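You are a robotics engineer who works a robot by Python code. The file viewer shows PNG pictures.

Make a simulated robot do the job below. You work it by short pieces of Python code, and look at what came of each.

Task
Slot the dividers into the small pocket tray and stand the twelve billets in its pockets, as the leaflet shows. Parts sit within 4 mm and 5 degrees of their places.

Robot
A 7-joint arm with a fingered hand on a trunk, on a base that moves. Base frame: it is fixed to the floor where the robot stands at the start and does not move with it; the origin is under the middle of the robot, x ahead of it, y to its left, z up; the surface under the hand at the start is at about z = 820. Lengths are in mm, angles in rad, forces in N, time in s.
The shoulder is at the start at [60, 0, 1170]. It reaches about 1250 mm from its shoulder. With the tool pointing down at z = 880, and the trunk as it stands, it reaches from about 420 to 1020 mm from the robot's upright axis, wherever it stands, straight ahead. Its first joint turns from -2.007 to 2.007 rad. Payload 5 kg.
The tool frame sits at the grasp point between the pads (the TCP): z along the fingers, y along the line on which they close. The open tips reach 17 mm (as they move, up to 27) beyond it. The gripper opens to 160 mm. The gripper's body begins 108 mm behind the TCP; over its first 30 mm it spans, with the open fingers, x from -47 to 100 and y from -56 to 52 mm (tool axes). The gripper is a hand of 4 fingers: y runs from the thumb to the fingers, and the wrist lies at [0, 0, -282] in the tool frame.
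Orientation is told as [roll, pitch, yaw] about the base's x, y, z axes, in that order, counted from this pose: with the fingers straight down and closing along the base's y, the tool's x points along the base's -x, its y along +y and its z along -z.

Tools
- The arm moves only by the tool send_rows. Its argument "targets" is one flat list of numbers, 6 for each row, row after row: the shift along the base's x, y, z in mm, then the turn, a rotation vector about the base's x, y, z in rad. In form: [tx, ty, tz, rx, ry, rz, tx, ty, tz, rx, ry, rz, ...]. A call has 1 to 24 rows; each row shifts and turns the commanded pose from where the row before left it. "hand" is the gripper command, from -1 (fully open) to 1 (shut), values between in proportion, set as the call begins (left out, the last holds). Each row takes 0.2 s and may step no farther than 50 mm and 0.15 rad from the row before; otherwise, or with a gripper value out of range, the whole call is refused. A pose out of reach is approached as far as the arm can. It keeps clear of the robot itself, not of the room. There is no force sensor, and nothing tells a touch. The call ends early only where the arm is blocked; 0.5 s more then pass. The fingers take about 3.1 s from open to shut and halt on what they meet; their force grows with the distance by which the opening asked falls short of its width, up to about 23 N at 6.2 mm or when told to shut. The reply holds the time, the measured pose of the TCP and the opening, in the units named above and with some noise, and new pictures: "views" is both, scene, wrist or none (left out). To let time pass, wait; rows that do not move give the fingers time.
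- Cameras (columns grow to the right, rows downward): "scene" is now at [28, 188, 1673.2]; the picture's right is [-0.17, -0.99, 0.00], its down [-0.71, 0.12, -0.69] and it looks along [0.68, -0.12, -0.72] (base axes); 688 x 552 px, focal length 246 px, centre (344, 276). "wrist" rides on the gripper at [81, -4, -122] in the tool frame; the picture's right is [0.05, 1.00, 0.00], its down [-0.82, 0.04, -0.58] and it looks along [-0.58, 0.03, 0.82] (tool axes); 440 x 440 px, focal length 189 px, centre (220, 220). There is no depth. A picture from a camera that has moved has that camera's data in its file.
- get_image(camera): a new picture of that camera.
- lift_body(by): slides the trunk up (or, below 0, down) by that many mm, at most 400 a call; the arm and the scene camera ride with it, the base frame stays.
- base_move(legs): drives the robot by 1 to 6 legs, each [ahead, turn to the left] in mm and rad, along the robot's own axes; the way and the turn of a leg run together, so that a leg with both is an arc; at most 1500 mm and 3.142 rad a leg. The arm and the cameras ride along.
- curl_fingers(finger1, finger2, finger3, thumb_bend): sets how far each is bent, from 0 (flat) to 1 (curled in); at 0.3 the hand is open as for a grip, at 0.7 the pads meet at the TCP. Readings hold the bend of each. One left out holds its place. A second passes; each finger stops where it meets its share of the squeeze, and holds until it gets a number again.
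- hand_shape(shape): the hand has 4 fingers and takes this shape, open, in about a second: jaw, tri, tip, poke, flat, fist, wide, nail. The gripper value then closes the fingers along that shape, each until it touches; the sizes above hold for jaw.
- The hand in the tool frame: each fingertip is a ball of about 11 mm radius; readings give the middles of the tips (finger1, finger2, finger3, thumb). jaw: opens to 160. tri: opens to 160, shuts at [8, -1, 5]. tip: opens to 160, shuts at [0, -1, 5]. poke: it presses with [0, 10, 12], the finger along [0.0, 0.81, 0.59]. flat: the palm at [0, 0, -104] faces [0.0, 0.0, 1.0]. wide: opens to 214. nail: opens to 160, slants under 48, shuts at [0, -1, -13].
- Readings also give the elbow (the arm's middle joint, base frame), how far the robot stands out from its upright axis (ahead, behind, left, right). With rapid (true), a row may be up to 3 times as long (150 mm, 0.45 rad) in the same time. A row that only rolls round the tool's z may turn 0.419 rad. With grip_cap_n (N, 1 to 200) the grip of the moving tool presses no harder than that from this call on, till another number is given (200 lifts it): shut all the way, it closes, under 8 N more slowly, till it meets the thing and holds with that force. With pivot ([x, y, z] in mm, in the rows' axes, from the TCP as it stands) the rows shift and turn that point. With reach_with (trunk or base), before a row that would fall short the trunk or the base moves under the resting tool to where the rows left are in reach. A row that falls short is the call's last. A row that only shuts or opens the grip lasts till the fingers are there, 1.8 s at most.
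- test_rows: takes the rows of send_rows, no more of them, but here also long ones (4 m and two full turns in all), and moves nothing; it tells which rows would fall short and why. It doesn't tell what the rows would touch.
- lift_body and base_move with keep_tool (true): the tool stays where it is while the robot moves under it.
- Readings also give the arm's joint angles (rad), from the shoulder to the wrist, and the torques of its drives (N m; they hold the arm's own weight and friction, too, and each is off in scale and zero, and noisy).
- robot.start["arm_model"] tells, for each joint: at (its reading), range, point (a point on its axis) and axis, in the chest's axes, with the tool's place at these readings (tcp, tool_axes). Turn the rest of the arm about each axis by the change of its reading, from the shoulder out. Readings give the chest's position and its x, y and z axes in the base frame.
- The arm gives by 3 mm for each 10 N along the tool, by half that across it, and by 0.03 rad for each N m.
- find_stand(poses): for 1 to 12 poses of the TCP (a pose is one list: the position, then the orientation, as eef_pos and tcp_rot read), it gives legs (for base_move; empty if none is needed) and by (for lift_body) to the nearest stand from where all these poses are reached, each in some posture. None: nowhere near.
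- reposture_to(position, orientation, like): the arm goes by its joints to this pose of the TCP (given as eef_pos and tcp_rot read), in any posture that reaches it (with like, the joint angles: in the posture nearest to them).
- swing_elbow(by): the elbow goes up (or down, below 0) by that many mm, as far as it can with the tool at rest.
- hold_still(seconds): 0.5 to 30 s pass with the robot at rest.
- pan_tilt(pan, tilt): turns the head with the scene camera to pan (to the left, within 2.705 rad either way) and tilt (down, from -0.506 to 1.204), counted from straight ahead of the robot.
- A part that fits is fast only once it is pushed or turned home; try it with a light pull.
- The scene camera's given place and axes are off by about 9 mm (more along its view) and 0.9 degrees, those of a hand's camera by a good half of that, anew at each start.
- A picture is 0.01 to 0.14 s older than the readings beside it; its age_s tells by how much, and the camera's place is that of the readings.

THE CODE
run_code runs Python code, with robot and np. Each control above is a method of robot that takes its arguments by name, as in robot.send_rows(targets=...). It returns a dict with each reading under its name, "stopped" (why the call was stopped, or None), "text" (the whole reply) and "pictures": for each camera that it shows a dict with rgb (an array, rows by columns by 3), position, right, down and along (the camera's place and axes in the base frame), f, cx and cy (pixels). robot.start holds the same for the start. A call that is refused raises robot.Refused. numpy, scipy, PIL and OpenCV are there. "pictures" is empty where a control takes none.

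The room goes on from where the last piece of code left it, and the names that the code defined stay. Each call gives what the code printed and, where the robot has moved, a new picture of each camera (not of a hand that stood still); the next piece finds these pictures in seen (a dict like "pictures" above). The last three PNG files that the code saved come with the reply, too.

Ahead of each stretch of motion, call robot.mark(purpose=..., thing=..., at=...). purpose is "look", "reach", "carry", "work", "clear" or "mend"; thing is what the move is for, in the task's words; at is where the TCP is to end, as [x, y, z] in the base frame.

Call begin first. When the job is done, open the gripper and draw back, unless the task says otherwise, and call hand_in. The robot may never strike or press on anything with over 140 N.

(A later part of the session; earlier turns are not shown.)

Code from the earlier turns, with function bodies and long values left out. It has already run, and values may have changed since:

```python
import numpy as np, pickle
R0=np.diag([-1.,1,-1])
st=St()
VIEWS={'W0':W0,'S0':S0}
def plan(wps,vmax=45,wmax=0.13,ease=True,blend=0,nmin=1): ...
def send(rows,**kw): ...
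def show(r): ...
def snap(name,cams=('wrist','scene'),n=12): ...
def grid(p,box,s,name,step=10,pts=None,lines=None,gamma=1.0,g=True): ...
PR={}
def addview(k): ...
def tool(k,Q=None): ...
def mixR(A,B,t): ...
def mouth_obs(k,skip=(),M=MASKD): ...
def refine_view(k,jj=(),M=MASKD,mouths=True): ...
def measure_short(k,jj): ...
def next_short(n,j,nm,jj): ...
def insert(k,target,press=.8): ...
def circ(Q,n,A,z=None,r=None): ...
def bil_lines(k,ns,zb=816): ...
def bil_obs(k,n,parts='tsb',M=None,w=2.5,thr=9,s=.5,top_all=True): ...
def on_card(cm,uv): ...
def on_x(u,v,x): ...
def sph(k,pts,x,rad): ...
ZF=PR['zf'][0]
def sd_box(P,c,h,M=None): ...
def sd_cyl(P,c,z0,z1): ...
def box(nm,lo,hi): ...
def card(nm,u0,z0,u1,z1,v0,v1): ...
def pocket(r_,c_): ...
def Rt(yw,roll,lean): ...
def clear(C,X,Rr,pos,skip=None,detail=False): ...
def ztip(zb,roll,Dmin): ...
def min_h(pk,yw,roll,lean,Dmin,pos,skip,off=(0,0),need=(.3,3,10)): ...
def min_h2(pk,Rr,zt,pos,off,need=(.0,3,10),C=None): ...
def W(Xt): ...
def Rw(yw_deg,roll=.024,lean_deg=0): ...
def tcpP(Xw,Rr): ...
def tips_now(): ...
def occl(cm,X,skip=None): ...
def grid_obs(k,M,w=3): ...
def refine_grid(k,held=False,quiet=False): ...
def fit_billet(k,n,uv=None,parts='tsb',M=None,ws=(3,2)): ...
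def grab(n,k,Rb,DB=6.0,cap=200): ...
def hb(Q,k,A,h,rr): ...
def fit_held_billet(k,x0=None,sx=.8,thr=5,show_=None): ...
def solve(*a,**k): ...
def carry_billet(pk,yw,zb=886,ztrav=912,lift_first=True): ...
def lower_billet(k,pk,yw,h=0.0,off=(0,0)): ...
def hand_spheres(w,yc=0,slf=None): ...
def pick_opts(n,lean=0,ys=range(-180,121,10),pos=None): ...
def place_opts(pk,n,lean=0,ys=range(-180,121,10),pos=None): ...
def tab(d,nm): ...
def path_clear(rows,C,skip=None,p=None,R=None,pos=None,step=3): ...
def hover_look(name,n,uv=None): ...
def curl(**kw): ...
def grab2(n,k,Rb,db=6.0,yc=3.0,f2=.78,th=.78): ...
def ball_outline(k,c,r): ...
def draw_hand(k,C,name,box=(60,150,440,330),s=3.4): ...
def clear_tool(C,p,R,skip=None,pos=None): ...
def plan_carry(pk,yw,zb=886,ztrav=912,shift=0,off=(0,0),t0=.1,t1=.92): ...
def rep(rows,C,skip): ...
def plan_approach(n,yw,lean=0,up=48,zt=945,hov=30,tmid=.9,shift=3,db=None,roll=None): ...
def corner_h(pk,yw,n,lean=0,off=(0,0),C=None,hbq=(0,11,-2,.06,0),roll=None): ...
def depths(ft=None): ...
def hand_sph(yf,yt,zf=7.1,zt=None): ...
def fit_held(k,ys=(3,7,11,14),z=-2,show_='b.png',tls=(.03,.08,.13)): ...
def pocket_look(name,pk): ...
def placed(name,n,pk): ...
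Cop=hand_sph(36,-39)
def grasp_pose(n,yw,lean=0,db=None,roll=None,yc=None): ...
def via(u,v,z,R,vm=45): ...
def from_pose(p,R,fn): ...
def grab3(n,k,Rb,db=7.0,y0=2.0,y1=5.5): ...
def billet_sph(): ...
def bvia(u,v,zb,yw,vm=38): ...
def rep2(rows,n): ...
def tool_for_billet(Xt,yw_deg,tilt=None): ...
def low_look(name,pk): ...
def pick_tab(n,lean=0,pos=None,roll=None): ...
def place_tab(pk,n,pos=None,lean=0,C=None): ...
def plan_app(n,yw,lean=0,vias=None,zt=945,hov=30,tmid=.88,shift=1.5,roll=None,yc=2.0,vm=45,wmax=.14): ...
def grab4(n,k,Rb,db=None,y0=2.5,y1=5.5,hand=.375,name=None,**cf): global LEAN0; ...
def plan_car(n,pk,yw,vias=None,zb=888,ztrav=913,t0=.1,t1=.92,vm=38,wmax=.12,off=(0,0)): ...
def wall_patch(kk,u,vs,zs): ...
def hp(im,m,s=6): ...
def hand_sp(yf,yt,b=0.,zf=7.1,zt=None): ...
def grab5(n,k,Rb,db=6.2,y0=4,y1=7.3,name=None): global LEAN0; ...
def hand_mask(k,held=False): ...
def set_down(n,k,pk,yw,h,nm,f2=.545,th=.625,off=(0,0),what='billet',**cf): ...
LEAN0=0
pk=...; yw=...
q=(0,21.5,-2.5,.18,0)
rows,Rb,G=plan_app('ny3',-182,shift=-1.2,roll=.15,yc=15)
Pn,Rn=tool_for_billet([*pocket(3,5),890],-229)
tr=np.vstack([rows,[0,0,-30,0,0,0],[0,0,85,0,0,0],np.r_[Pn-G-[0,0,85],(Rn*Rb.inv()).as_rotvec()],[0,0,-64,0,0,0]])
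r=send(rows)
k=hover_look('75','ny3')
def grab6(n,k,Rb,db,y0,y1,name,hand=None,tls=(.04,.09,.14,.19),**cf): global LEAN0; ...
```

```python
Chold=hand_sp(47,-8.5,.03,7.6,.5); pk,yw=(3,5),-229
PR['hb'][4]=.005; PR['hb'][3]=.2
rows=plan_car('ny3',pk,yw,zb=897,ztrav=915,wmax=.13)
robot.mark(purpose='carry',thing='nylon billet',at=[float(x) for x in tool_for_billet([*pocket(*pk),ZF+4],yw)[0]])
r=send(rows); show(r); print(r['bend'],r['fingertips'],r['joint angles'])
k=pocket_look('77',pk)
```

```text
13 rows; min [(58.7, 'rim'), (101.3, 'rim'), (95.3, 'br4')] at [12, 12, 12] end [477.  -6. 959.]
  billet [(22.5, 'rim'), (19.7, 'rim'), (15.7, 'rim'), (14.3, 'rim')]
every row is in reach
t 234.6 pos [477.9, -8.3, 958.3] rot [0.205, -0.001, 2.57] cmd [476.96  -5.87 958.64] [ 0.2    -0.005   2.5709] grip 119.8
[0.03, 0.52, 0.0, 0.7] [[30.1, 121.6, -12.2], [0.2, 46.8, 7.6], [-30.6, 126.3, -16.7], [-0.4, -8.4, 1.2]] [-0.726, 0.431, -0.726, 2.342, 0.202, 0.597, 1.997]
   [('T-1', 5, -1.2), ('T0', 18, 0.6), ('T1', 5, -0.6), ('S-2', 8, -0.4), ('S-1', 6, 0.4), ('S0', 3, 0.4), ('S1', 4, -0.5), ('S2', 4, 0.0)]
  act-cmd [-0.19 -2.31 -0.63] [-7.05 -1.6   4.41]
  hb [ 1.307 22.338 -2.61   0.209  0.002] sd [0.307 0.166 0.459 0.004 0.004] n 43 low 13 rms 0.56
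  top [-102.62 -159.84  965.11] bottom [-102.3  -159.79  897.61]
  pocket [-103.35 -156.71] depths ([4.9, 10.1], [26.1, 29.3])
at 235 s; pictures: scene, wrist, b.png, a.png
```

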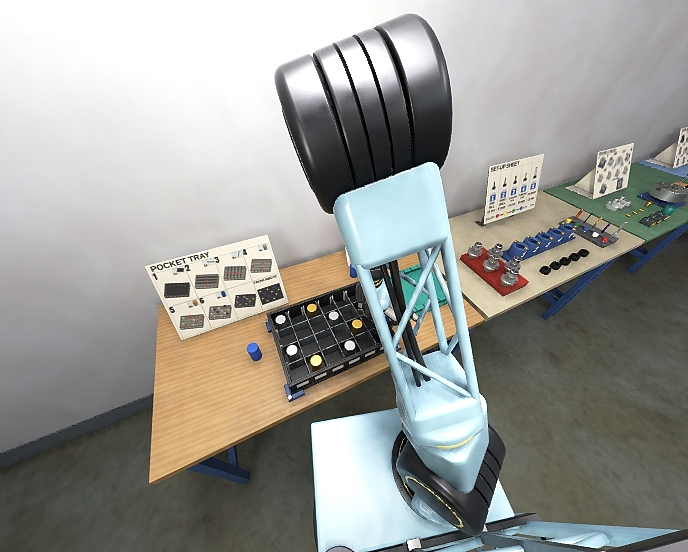

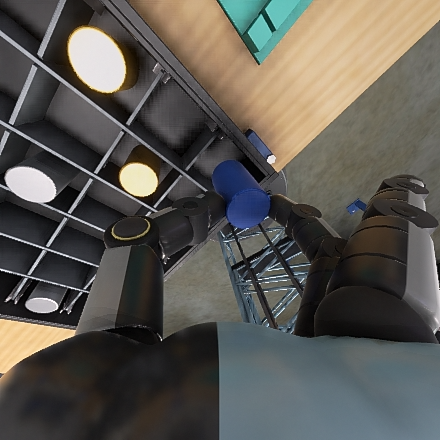

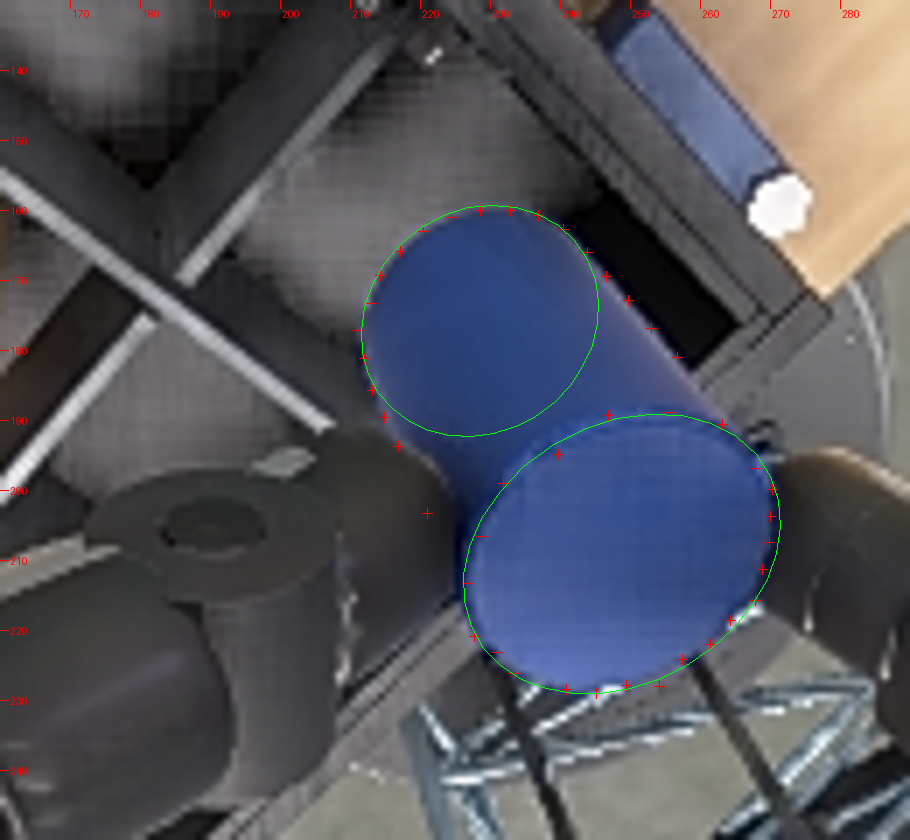

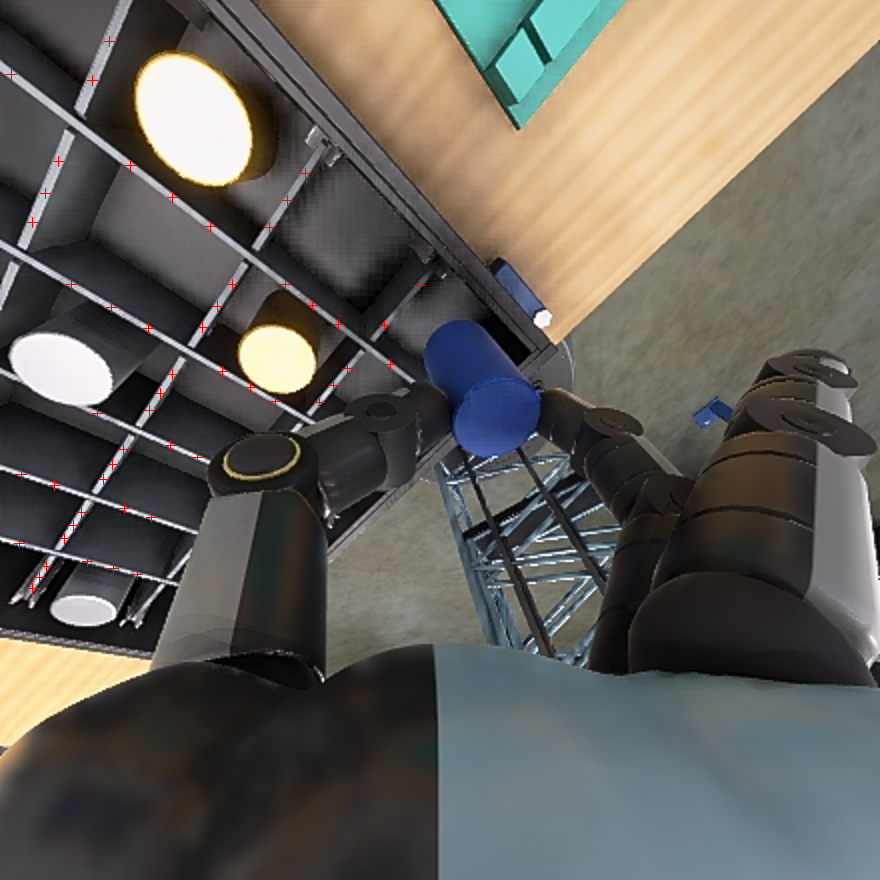

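```python
PR['hb']=np.array([.4,22.45,-2.0,.21,.012])
for h in(3,5,7): print(h,clear_tool(Chold,*tool_for_billet([*(pocket(*pk)+.4),ZF+h],yw),'ny3'),clear_tool(hand_sph(51,-15,7),*tool_for_billet([*(pocket(*pk)+.4),ZF+h],yw),'ny3')[0])
r=lower_billet(k,pk,yw,h=5.8,off=(.5,.3))
k,c=low_look('78a',pk)
grid(VIEWS[k],(0,0,440,440),2,'a.png',g=False,gamma=.7)
```

```text
3 [(2.0, 'div'), (39.6, 'rim'), (22.1, 'br4')] (-2.7, 'div')
5 [(3.6, 'rim'), (41.3, 'rim'), (24.1, 'br4')] (-0.9, 'div')
7 [(4.0, 'rim'), (43.0, 'rim'), (26.1, 'br4')] (0.9, 'div')
  corr [ -0.29   2.89 -69.1 ] [ 2.36 12.84 -5.13]
t 236.5 pos [475.9, -4.3, 889.7] rot [0.208, -0.013, 2.57] cmd [476.67  -2.98 889.54] [ 0.205  -0.017   2.5657] grip 119.8
[[29.7, 121.6, -12.6], [0.2, 46.8, 7.6], [-30.6, 126.3, -16.7], [-0.4, -8.4, 1.2]] [-1.62, -26.84, -4.5, -5.33, -0.11, 0.13, 0.24]
   [('T0', 13, 0.2), ('S-2', 6, -0.4), ('S-1', 4, 0.6), ('S0', 2, 0.3), ('S1', 2, -0.4)]
  act-cmd [-0.92 -1.83 -0.12] [-3.94 -1.91  7.74]
  by old in-hand pose: bottom off [0.05 1.09] h 6.2 top off [-0.03  0.89]
at 237 s; pictures: scene, wrist, b.png, a.png
```

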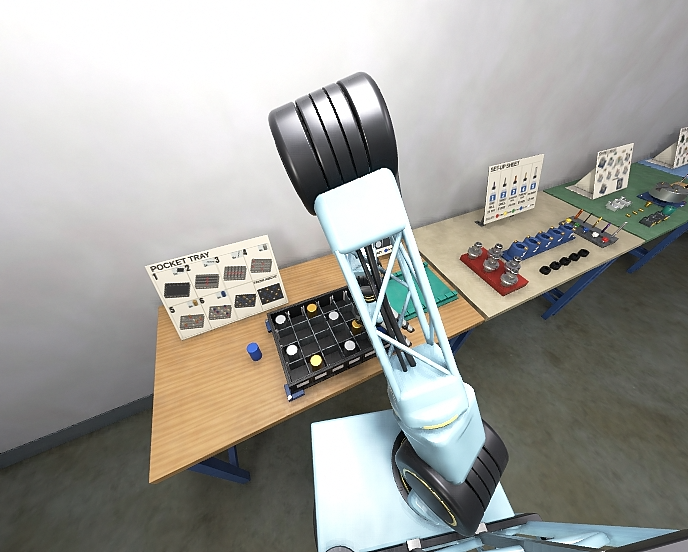

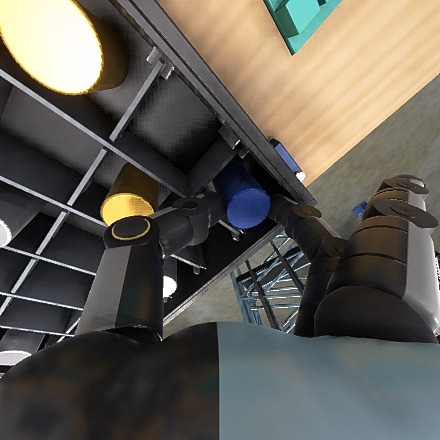

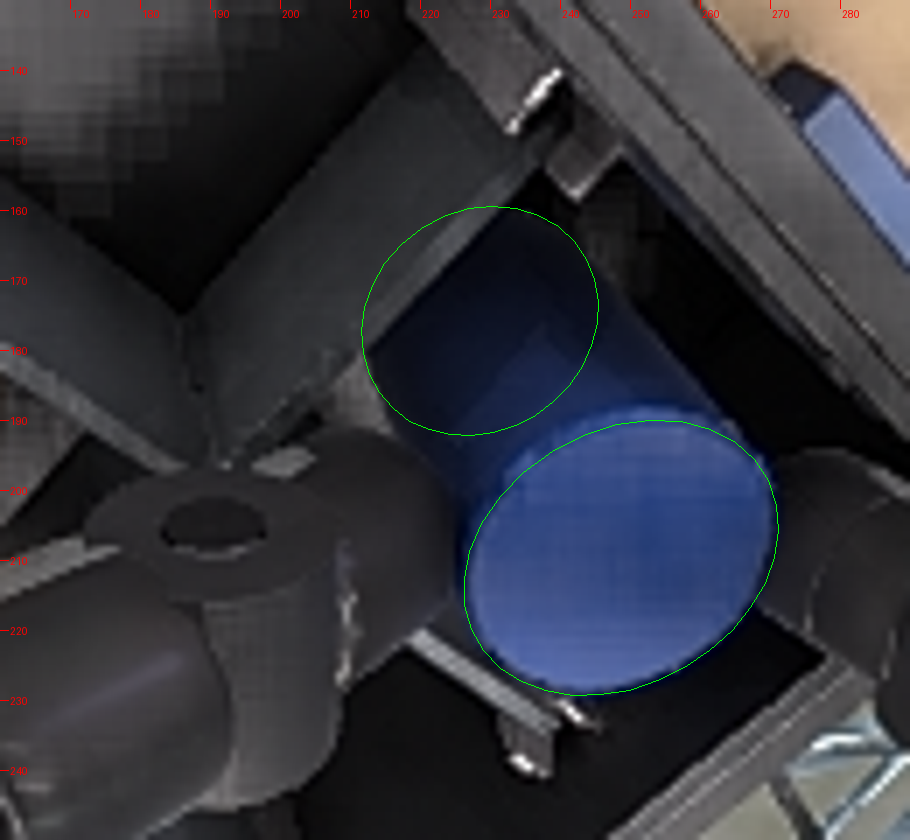

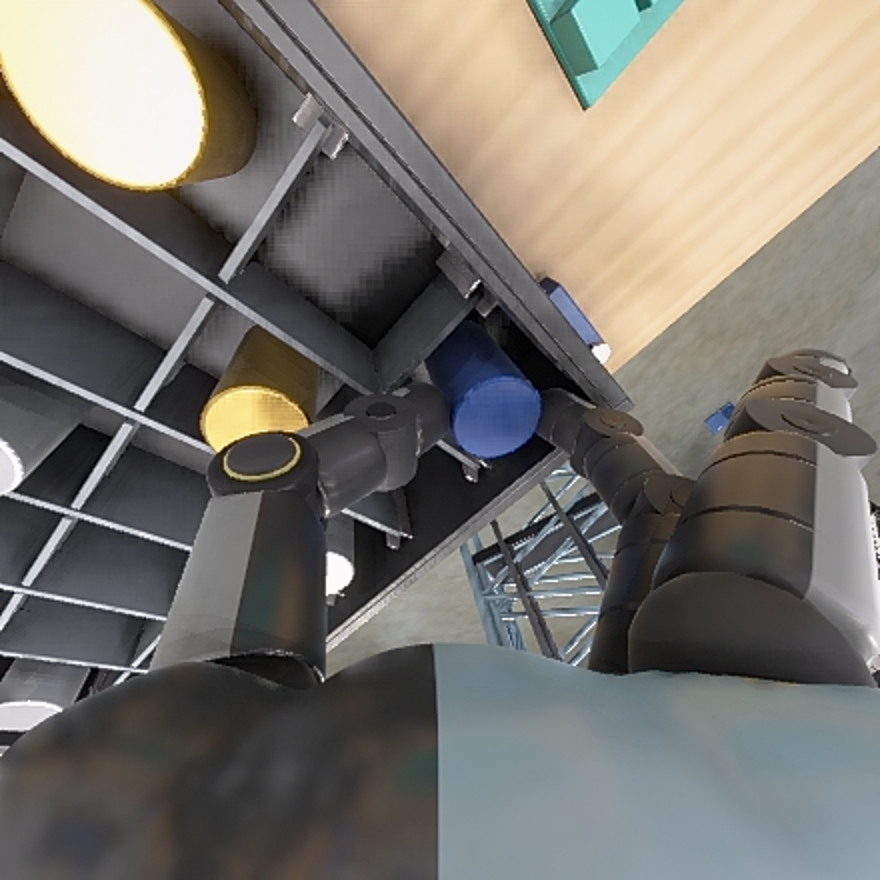

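```python
robot.mark(purpose='clear',thing='nylon billet',at=[float(st.p[0]),float(st.p[1]),float(st.p[2]+48)])
curl(finger2=.5,thumb_bend=.675); print(st.last['joint torques'])
k=placed('78b','ny3',pk)
```

```text
t 237.8 pos [476.3, -4.5, 889.8] rot [0.207, -0.013, 2.57] cmd [476.67  -2.98 889.54] [ 0.205  -0.017   2.5657] grip 123.1
  bend [0.03, 0.5, 0.0, 0.69] [[29.7, 121.6, -12.6], [0.7, 49.0, 6.8], [-30.6, 126.3, -16.7], [0.2, -12.2, 1.3]]
[-2.42, -27.13, -3.73, -5.55, -0.06, 0.16, 0.27]
   [('T0', 13, 0.2), ('S-2', 6, -0.7), ('S-1', 4, 0.9), ('S0', 2, 0.4), ('S1', 2, -0.5)]
  act-cmd [-0.35 -2.44  0.08] [-3.21 -2.32  7.17]
  hb [-0.635 20.607  3.473  0.169 -0.02 ] sd [0.318 0.166 0.477 0.005 0.005] n 42 low 12 rms 0.69
  top [-103.24 -155.28  890.45] bottom [-106.62 -155.27  823.04]
  off top (free z) [0.11 1.44]  at known z [-0.43  1.6 ] 1.7
at 238 s; pictures: scene, wrist, b.png
```

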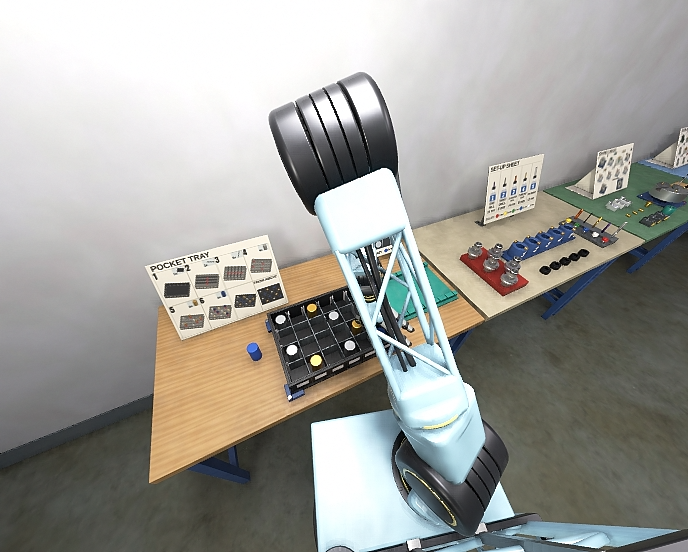

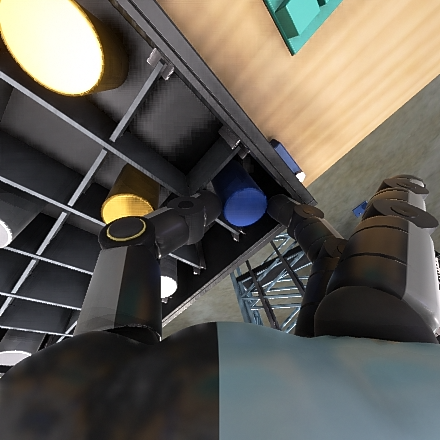

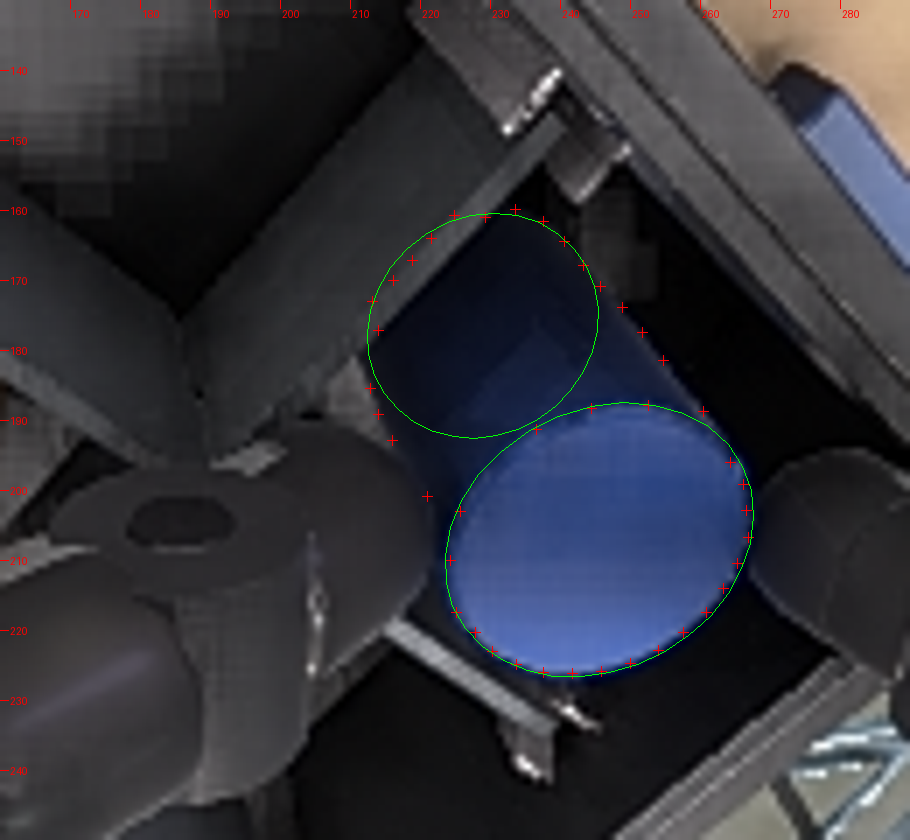

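```python
def plan_app(n,yw,lean=0,vias=None,zt=945,hov=30,tmid=.88,shift=1.5,roll=None,yc=2.0,vm=45,wmax=.14,slow=3.):
    G,Rb=grasp_pose(n,yw,lean,roll=roll,yc=yc); p0=st.p.copy(); Rc=st.R
    ey=Rc.as_matrix()@R0@[0,1,0]; p0=p0+shift*ey+[0,0,slow]
    mid=lambda t,z:np.r_[((1-t)*p0+t*G)[:2],z]
    wps=[(mid(0,min(p0[2]+32,zt-12)),Rc,15)]
    if vias is None: wps+=[(mid(.05,zt),mixR(Rc,Rb,.05),30),(mid(tmid,zt-3),mixR(Rc,Rb,.97),vm)]
    else: wps+=[via(u,v,z,mixR(Rc,Rb,f),vv) for u,v,z,f,vv in vias]
    wps+=[(mid(1,G[2]+hov+11),Rb,22),(G+[0,0,hov],Rb,14)]
    rows=np.vstack([np.r_[p0-st.p,0,0,0],from_pose(p0,Rc,lambda:plan(wps,blend=1,wmax=wmax))])
    ft=st.last['fingertips']; o=path_clear(rows,hand_sph(ft[1][1]+2,ft[3][1]-2),None); print(len(rows),'rows; first',[x[0] for x in o[:4]]); o=o[3:]; print('  min',[min(x[g] for x in o) for g in range(3)],'at',[3+int(np.argmin([x[g][0] for x in o])) for g in range(3)])
    return rows,Rb,G
rows,Rb,G=plan_app('ny2',-90,shift=0,yc=4,hov=34,zt=950,wmax=.145)
print(np.round(rows,2)); print(clear_tool(Cop,G,Rb,'ny2'))
print(robot.test_rows(targets=[float(x) for x in rows[:24].ravel()])['text'].split('\n')[0])
```

```text
24 rows; first [(-1.0, 'ny3'), (2.0, 'ny3'), (9.2, 'ny3'), (21.8, 'ny3')]
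  min [(18.5, 'ny2'), (54.6, 'rim'), (57.9, 'br4')] at [23, 23, 3]
[[ 0.    0.    3.    0.    0.    0.  ]
 [ 0.    0.    9.35  0.    0.    0.  ]
 [-0.02  1.74 13.8   0.    0.    0.01]
 [-0.08  8.56 16.93  0.    0.    0.05]
 [-0.16 17.67 12.99  0.01  0.01  0.1 ]
 [-0.2  22.43  4.15  0.01  0.01  0.14]
 [-0.21 23.15 -0.19  0.01  0.01  0.14]
 [-0.21 23.15 -0.19  0.01  0.01  0.14]
 [-0.21 23.15 -0.19  0.01  0.01  0.14]
 [-0.21 23.15 -0.19  0.01  0.01  0.14]
 [-0.21 23.15 -0.19  0.01  0.01  0.14]
 [-0.21 23.15 -0.19  0.01  0.01  0.14]
 [-0.21 23.15 -0.19  0.01  0.01  0.14]
 [-0.21 23.15 -0.19  0.01  0.01  0.14]
 [-0.21 23.15 -0.19  0.01  0.01  0.14]
 [-0.21 23.15 -0.19  0.01  0.01  0.14]
 [-0.21 23.15 -0.19  0.01  0.01  0.14]
 [-0.21 23.15 -0.19  0.01  0.01  0.14]
 [-0.21 23.15 -0.19  0.01  0.01  0.14]
 [-0.21 22.73 -1.4   0.01  0.01  0.12]
 [-0.2  21.75 -4.2   0.01  0.    0.07]
 [-0.18 19.56 -6.7   0.    0.    0.03]
 [-0.12 12.69 -7.72  0.    0.    0.02]
 [-0.03  3.73 -7.4   0.    0.    0.01]]
[(63.0, 'rim'), (37.2, 'rim'), (74.3, 'rim')]
every row is in reach
at 238 s; pictures: scene, wrist
```

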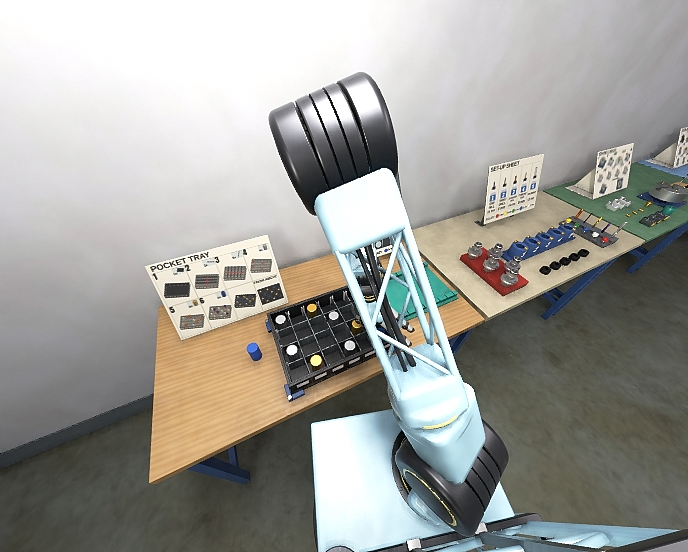

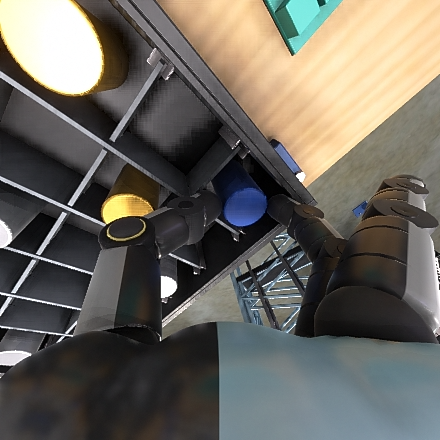

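```python
robot.mark(purpose='reach',thing='nylon billet',at=[float(x) for x in G])
r=send(rows); show(r); print(r['bend'],r['fingertips'],r['joint angles'])
k=hover_look('79','ny2')
```

```text
t 243.1 pos [473.1, 428.0, 920.9] rot [0.031, -0.005, -1.286] cmd [472.75 428.84 919.8 ] [ 0.028   0.     -1.2858] grip 123.4
[0.03, 0.5, 0.0, 0.69] [[29.7, 121.6, -12.6], [0.1, 49.8, 7.8], [-30.6, 126.3, -16.7], [0.3, -11.9, 2.1]] [-0.754, 0.569, 0.073, 2.009, -0.112, 0.541, 0.627]
ny2 [476.78 430.31] n 32 rms 0.52
  moved [0.04 0.31] tray [ 35.85 276.01] act-cmd [-0.35  0.2   0.04]
at 243 s; pictures: scene, wrist, a.png
```

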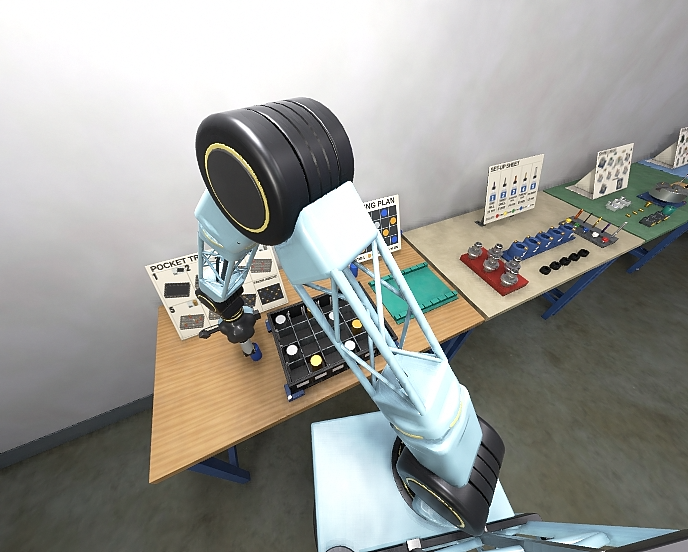

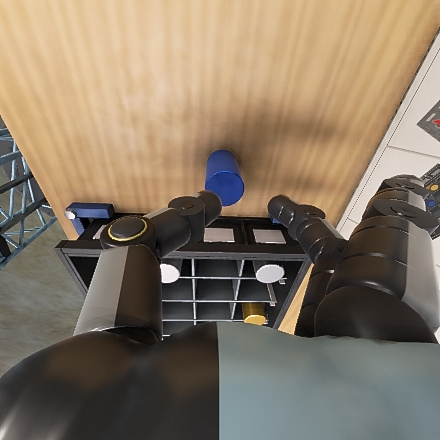

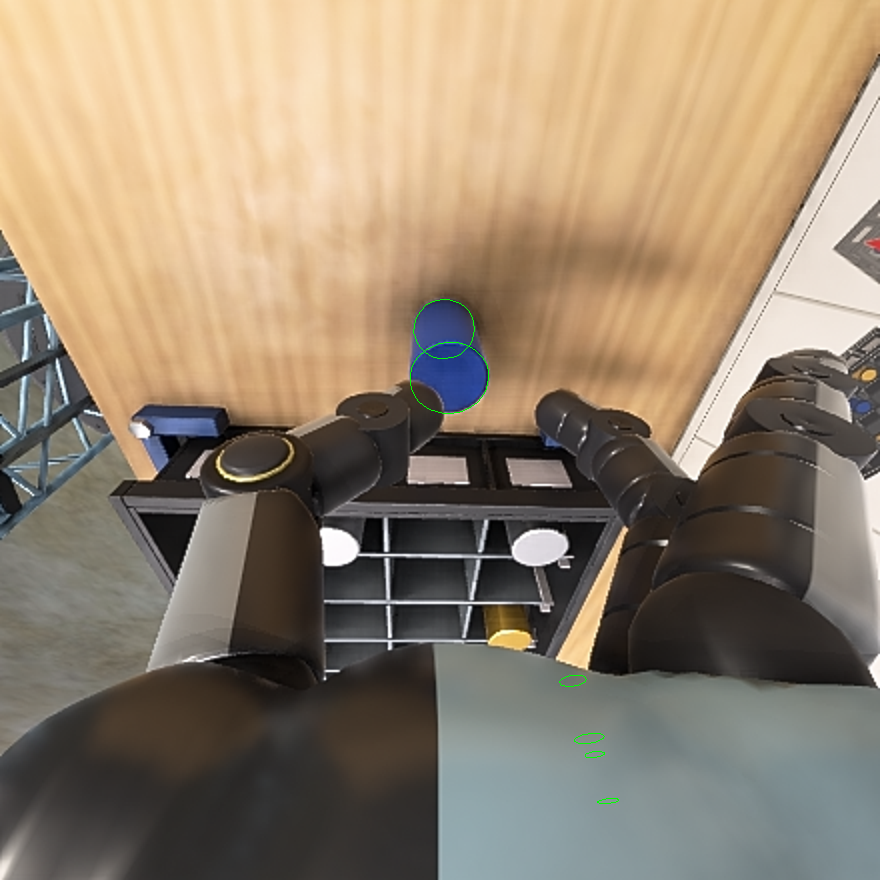

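```python
def grab6(n,k,Rb,db,y0,y1,name,hand=None,tls=(.04,.09,.14,.19),zs=(24,12),**cf):
    global LEAN0
    t,R=tool(k); off=(VIEWS[k]['cmd'][0]-t)*[.7,.7,.5]; ey=Rb.as_matrix()@R0@[0,1,0]; ey[2]=0; ey/=np.linalg.norm(ey)
    Gc=tcpP(np.r_[PR['b'+n],PR['bz'][0]-db],Rb)+off; Gb=Gc-y1*ey; Ga=Gc-y0*ey
    P=[st.p]+[Ga+[0,0,z] for z in zs]+[(Ga+Gb)/2+[0,0,3],Gb]
    r=send([np.r_[P[i+1]-P[i],0,0,0] for i in range(len(P)-1)],**({} if hand is None else {'hand':hand})); show(r); print('  ',r['bend'],r['fingertips'])
    if hand is not None and abs(r['grip_width']-50)>4: print('opening not there yet'); return None
    a=dict(finger1=0,finger2=.78,finger3=0,thumb_bend=.78); a.update(cf); curl(**a)
    snap(name,('wrist',)); kk='W'+name; addview(kk); t,R=tool(kk); LEAN0=float((R.T@[0,0,-1])[0]); x=R.T@(np.r_[PR['b'+n],PR['bz'][0]]-t)
    fit_held(kk,ys=x[1]+np.array([0,3,6,9,12]),z=x[2]-1,tls=tls); print('  expected top',x,'depths',depths()); st.exp=x; return Gb
Gb=grab6('ny2',k,Rb,6.3,3.8,5.3,'80',hand=.375,zs=(32,28,21,11))
if Gb is not None:
    Chold=hand_sph(35,-20); pk,yw=(1,1),-48
    print(clear_tool(Chold,*tool_for_billet([*pocket(*pk),ZF+1],yw),'ny2'))
```

```text
t 244.7 pos [472.7, 429.2, 882.7] rot [0.031, -0.005, -1.286] cmd [471.79 428.64 885.3 ] [ 0.028   0.     -1.2858] grip 48.6
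   [0.03, 0.57, 0.01, 0.58] [[29.7, 121.6, -12.6], [-0.1, 36.3, 7.3], [-30.2, 125.0, -15.2], [0.2, -37.4, 4.5]]
t 245.8 pos [472.7, 429.1, 883.2] rot [0.031, -0.003, -1.286] cmd [471.79 428.64 885.3 ] [ 0.028   0.     -1.2858] grip 130.5
  bend [0.03, 0.58, 0.0, 0.65] [[29.7, 121.6, -12.6], [0.3, 35.1, 7.2], [-30.9, 124.8, -16.0], [-0.6, -19.5, 2.2]]
  hb [ 0.245 10.328 -2.462  0.131  0.011] sd [0.311 0.139 0.449 0.004 0.004] n 43 low 13 rms 0.45
  top [ 40.91 276.25 887.23] bottom [ 34.24 276.85 820.06]
  expected top [ 0.    5.24 -1.56] depths ([6.3, 8.5], [25.8, 29.0])
[(0.1, 'div'), (14.5, 'rim'), (47.4, 'div')]
at 246 s; pictures: scene, wrist, b.png
```

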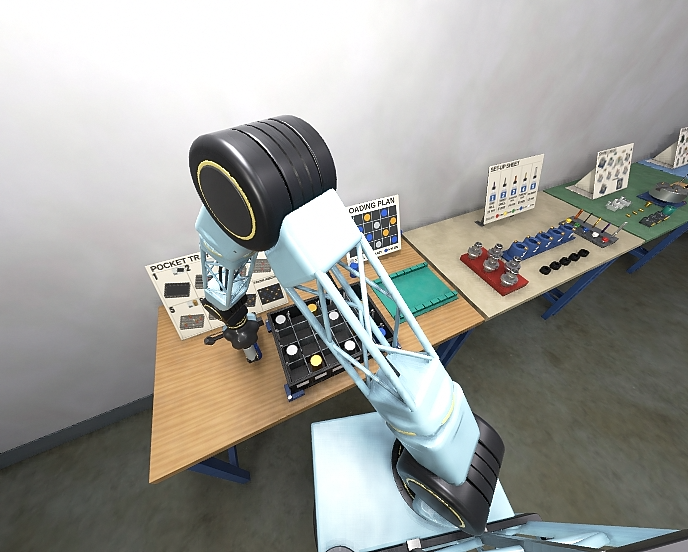

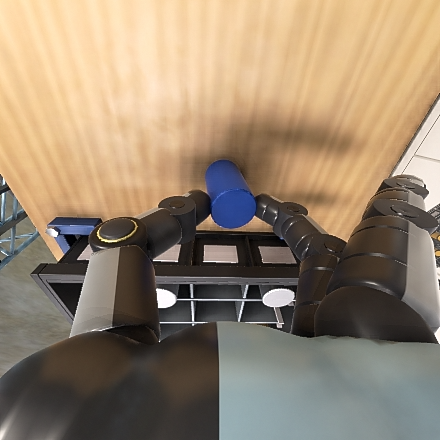

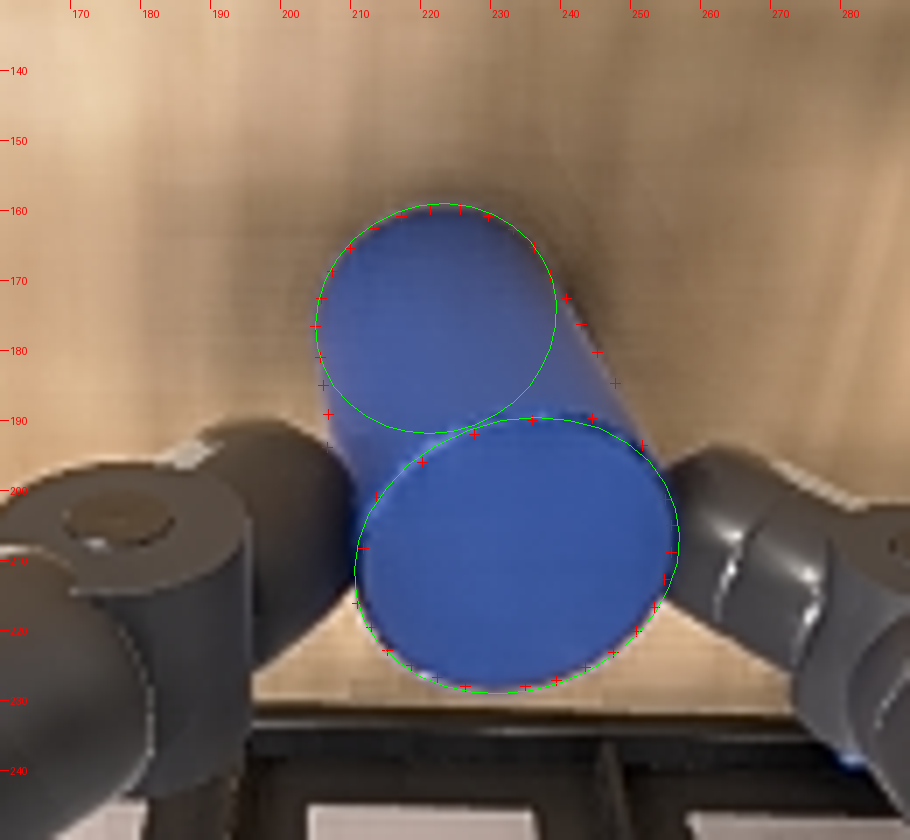

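```python
rows=plan_car('ny2',pk,yw,wmax=.13)
robot.mark(purpose='carry',thing='nylon billet',at=[float(x) for x in tool_for_billet([*pocket(*pk),ZF+3],yw)[0]])
r=send(rows); show(r); print(r['bend'],r['fingertips'],r['joint angles'])
hb_old=PR['hb'].copy()
k=pocket_look('81',pk)
```

```text
13 rows; min [(60.9, 'div'), (37.8, 'rim'), (75.1, 'rim')] at [12, 0, 0] end [522. 247. 952.]
  billet [(19.5, 'rim'), (19.4, 'rim'), (20.4, 'rim'), (20.2, 'div')]
every row is in reach
t 248.8 pos [520.5, 246.3, 949.6] rot [0.13, -0.009, -0.559] cmd [521.62 246.69 951.71] [ 0.1309 -0.011  -0.5535] grip 130.9
[0.02, 0.58, 0.0, 0.65] [[29.7, 121.6, -12.6], [0.3, 35.1, 7.2], [-30.9, 124.8, -16.0], [-0.6, -19.5, 2.2]] [-0.185, 0.41, 0.314, 2.25, -0.171, 0.389, -0.393]
   [('T-1', 18, -0.3), ('T0', 8, 1.4), ('T1', 3, -0.1), ('S-2', 2, -0.6), ('S-1', 6, 0.1), ('S0', 8, 0.3), ('S1', 7, -0.7), ('S2', 10, 0.2)]
  act-cmd [-1.3  -0.82 -1.6 ] [-1.29  2.69 -0.17]
  hb [ 0.374 10.256 -3.404  0.133  0.019] sd [0.3   0.142 0.459 0.004 0.004] n 42 low 13 rms 0.51
  top [ 32.75  93.59 954.79] bottom [ 32.13  93.86 887.3 ]
  pocket [34.45 94.03] depths ([7.2, 9.5], [26.0, 28.8])
at 249 s; pictures: scene, wrist, b.png, a.png
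```

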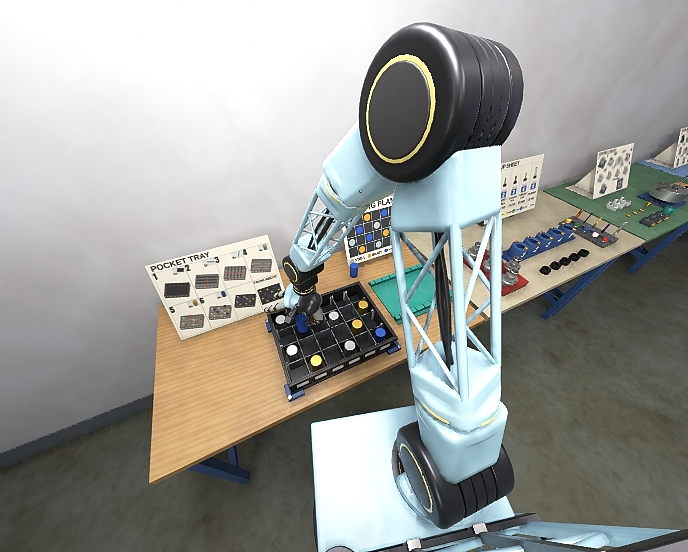

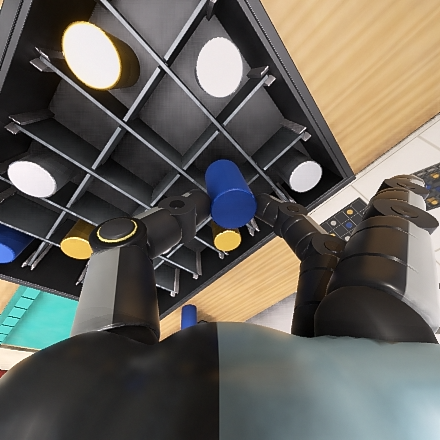

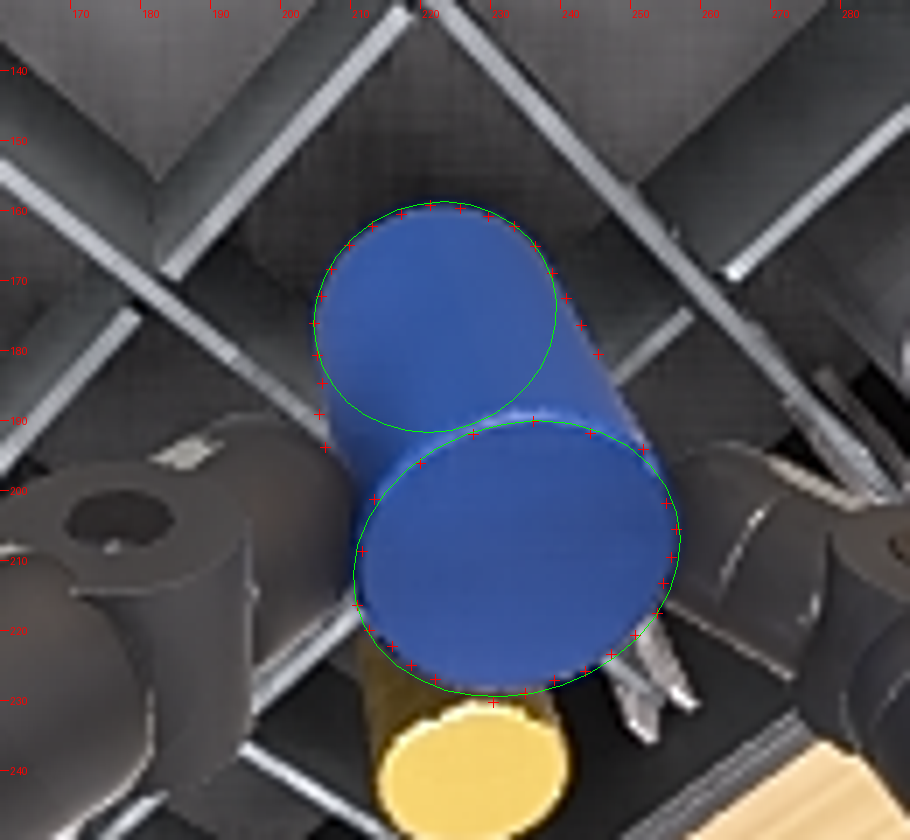

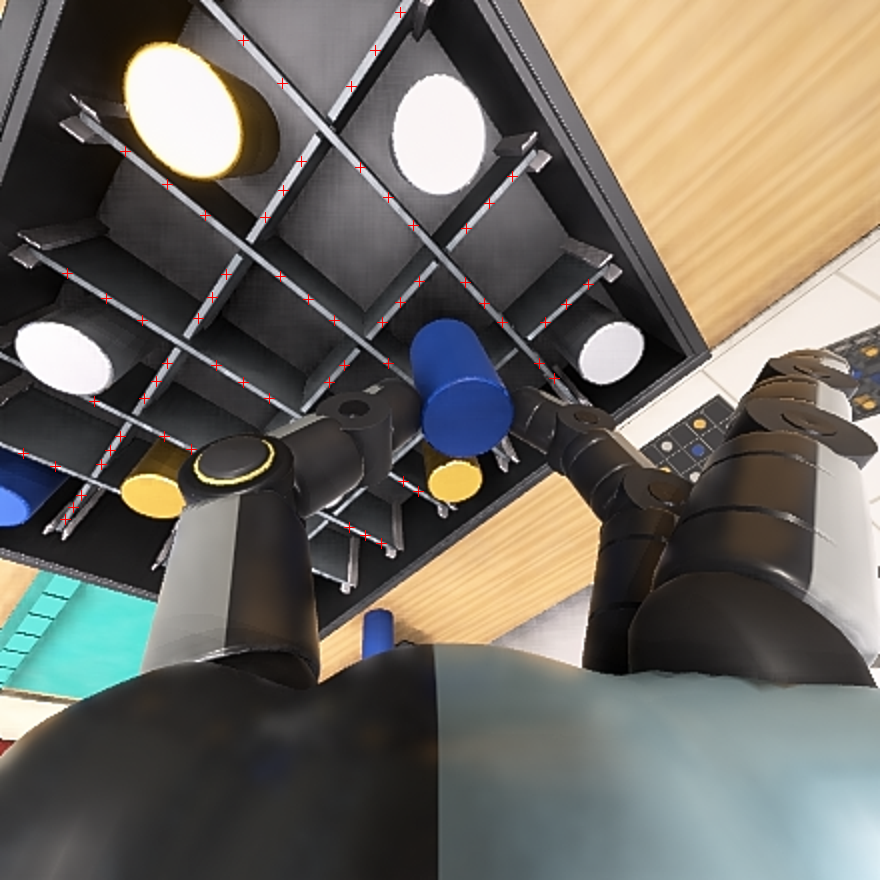

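```python
PR['hb']=(PR['hb']+hb_old)/2
k=set_down('ny2',k,pk,yw,4.5,'82',f2=.54,th=.62,what='nylon billet')
```

```text
corr [  1.42   0.86 -60.12] [ 0.01 -6.35 -0.07]
t 250.6 pos [522.4, 247.9, 889.9] rot [0.131, -0.019, -0.551] cmd [523.05 247.55 891.59] [ 0.1342 -0.0164 -0.5536] grip 131.0
[[29.7, 121.6, -12.6], [0.3, 35.1, 7.2], [-30.9, 124.8, -16.0], [-0.6, -19.5, 2.2]] [-1.52, -31.28, 2.24, -7.95, 0.1, -0.56, 0.21]
   [('T-1', 12, -0.1), ('T1', 8, 0.4), ('S-1', 4, 0.2), ('S0', 6, 0.4), ('S1', 8, -0.8), ('S2', 7, 0.3)]
  act-cmd [-0.39 -0.29 -2.31] [-3.18  1.56  6.52]
  by old in-hand pose: bottom off [1.01 0.16] h 3.8 top off [0.97 0.3 ]
t 251.8 pos [523.6, 246.6, 891.1] rot [0.131, -0.017, -0.55] cmd [523.05 247.55 891.59] [ 0.1342 -0.0164 -0.5536] grip 132.7
  bend [0.02, 0.54, 0.0, 0.66] [[29.7, 121.6, -12.6], [0.3, 42.2, 6.3], [-30.9, 124.8, -16.0], [0.4, -21.2, 4.5]]
[-1.56, -29.71, 2.01, -7.84, -0.03, -0.49, 0.11]
   [('T-1', 12, -0.1), ('T1', 8, 0.2), ('S-1', 4, -0.2), ('S0', 6, 0.0), ('S1', 8, 0.3), ('S2', 7, -0.0)]
  act-cmd [-0.41 -0.29 -1.81] [-3.48  0.9   5.86]
  hb [-0.409 12.071  0.4    0.15   0.024] sd [0.308 0.143 0.471 0.004 0.004] n 42 low 11 rms 0.59
  top [ 37.55  95.24 890.97] bottom [ 36.29  94.7  823.48]
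  off top (free z) [3.1  1.22]  at known z [3.9  0.83] 4.0
at 252 s; pictures: scene, wrist, b.png
```

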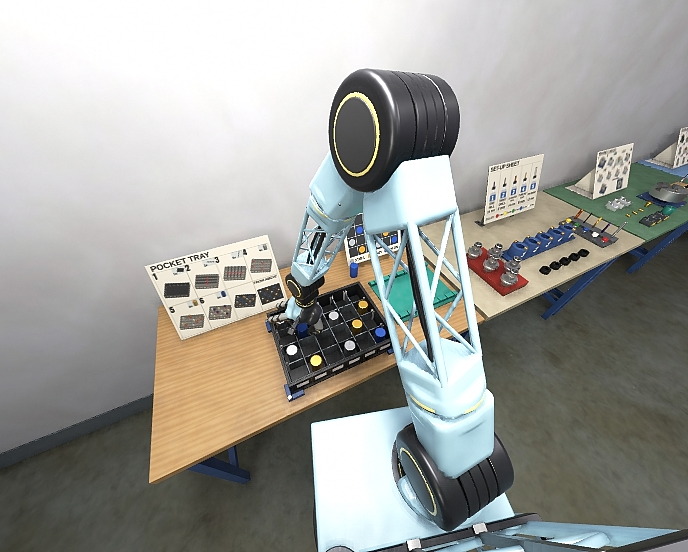

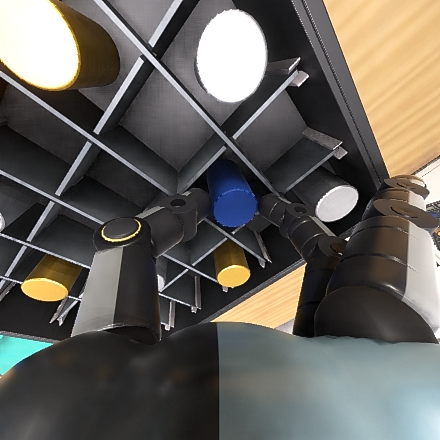

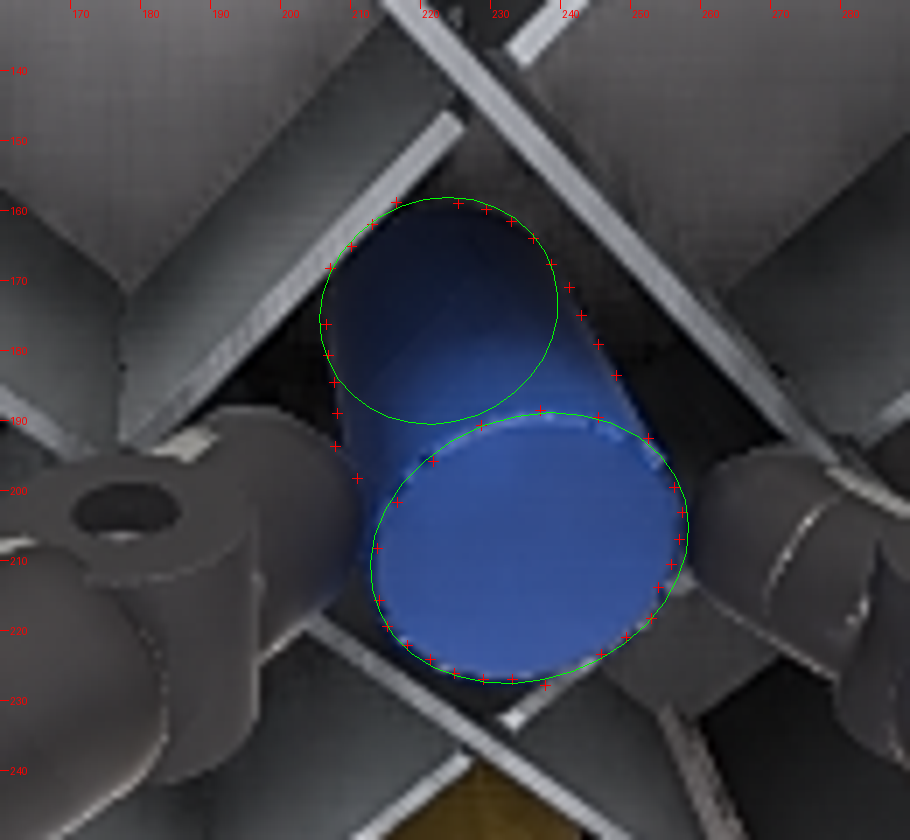

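```python
ey=st.R.as_matrix()@R0@[0,1,0]; ey[2]=0
r=send([np.r_[0,0,2.5,0,0,0],np.r_[0,0,5,0,0,0]]); show(r); print(r['bend'],r['fingertips'])
k=placed('82c','ny2',pk)
```

```text
t 253.0 pos [523.6, 246.5, 898.8] rot [0.13, -0.017, -0.549] cmd [523.05 247.55 899.09] [ 0.1342 -0.0164 -0.5536] grip 145.2
[0.02, 0.54, 0.0, 0.6] [[29.7, 121.6, -12.6], [0.3, 42.2, 6.3], [-30.9, 124.8, -16.0], [-0.2, -34.4, 5.6]]
   [('T-1', 13, -0.2), ('T1', 9, 0.3), ('S-1', 5, 0.1), ('S0', 7, 0.4), ('S1', 8, -0.9), ('S2', 7, 0.4)]
  act-cmd [-0.59 -1.36 -1.63] [-2.11  2.25  7.33]
  hb [-0.    11.556  6.778  0.141  0.039] sd [0.335 0.176 0.574 0.005 0.005] n 36 low 10 rms 0.68
  top [ 37.1   94.73 892.25] bottom [ 35.58  95.46 824.77]
  off top (free z) [2.65 0.7 ]  at known z [ 4.21 -0.03] 4.2
at 253 s; pictures: scene, wrist, b.png
```

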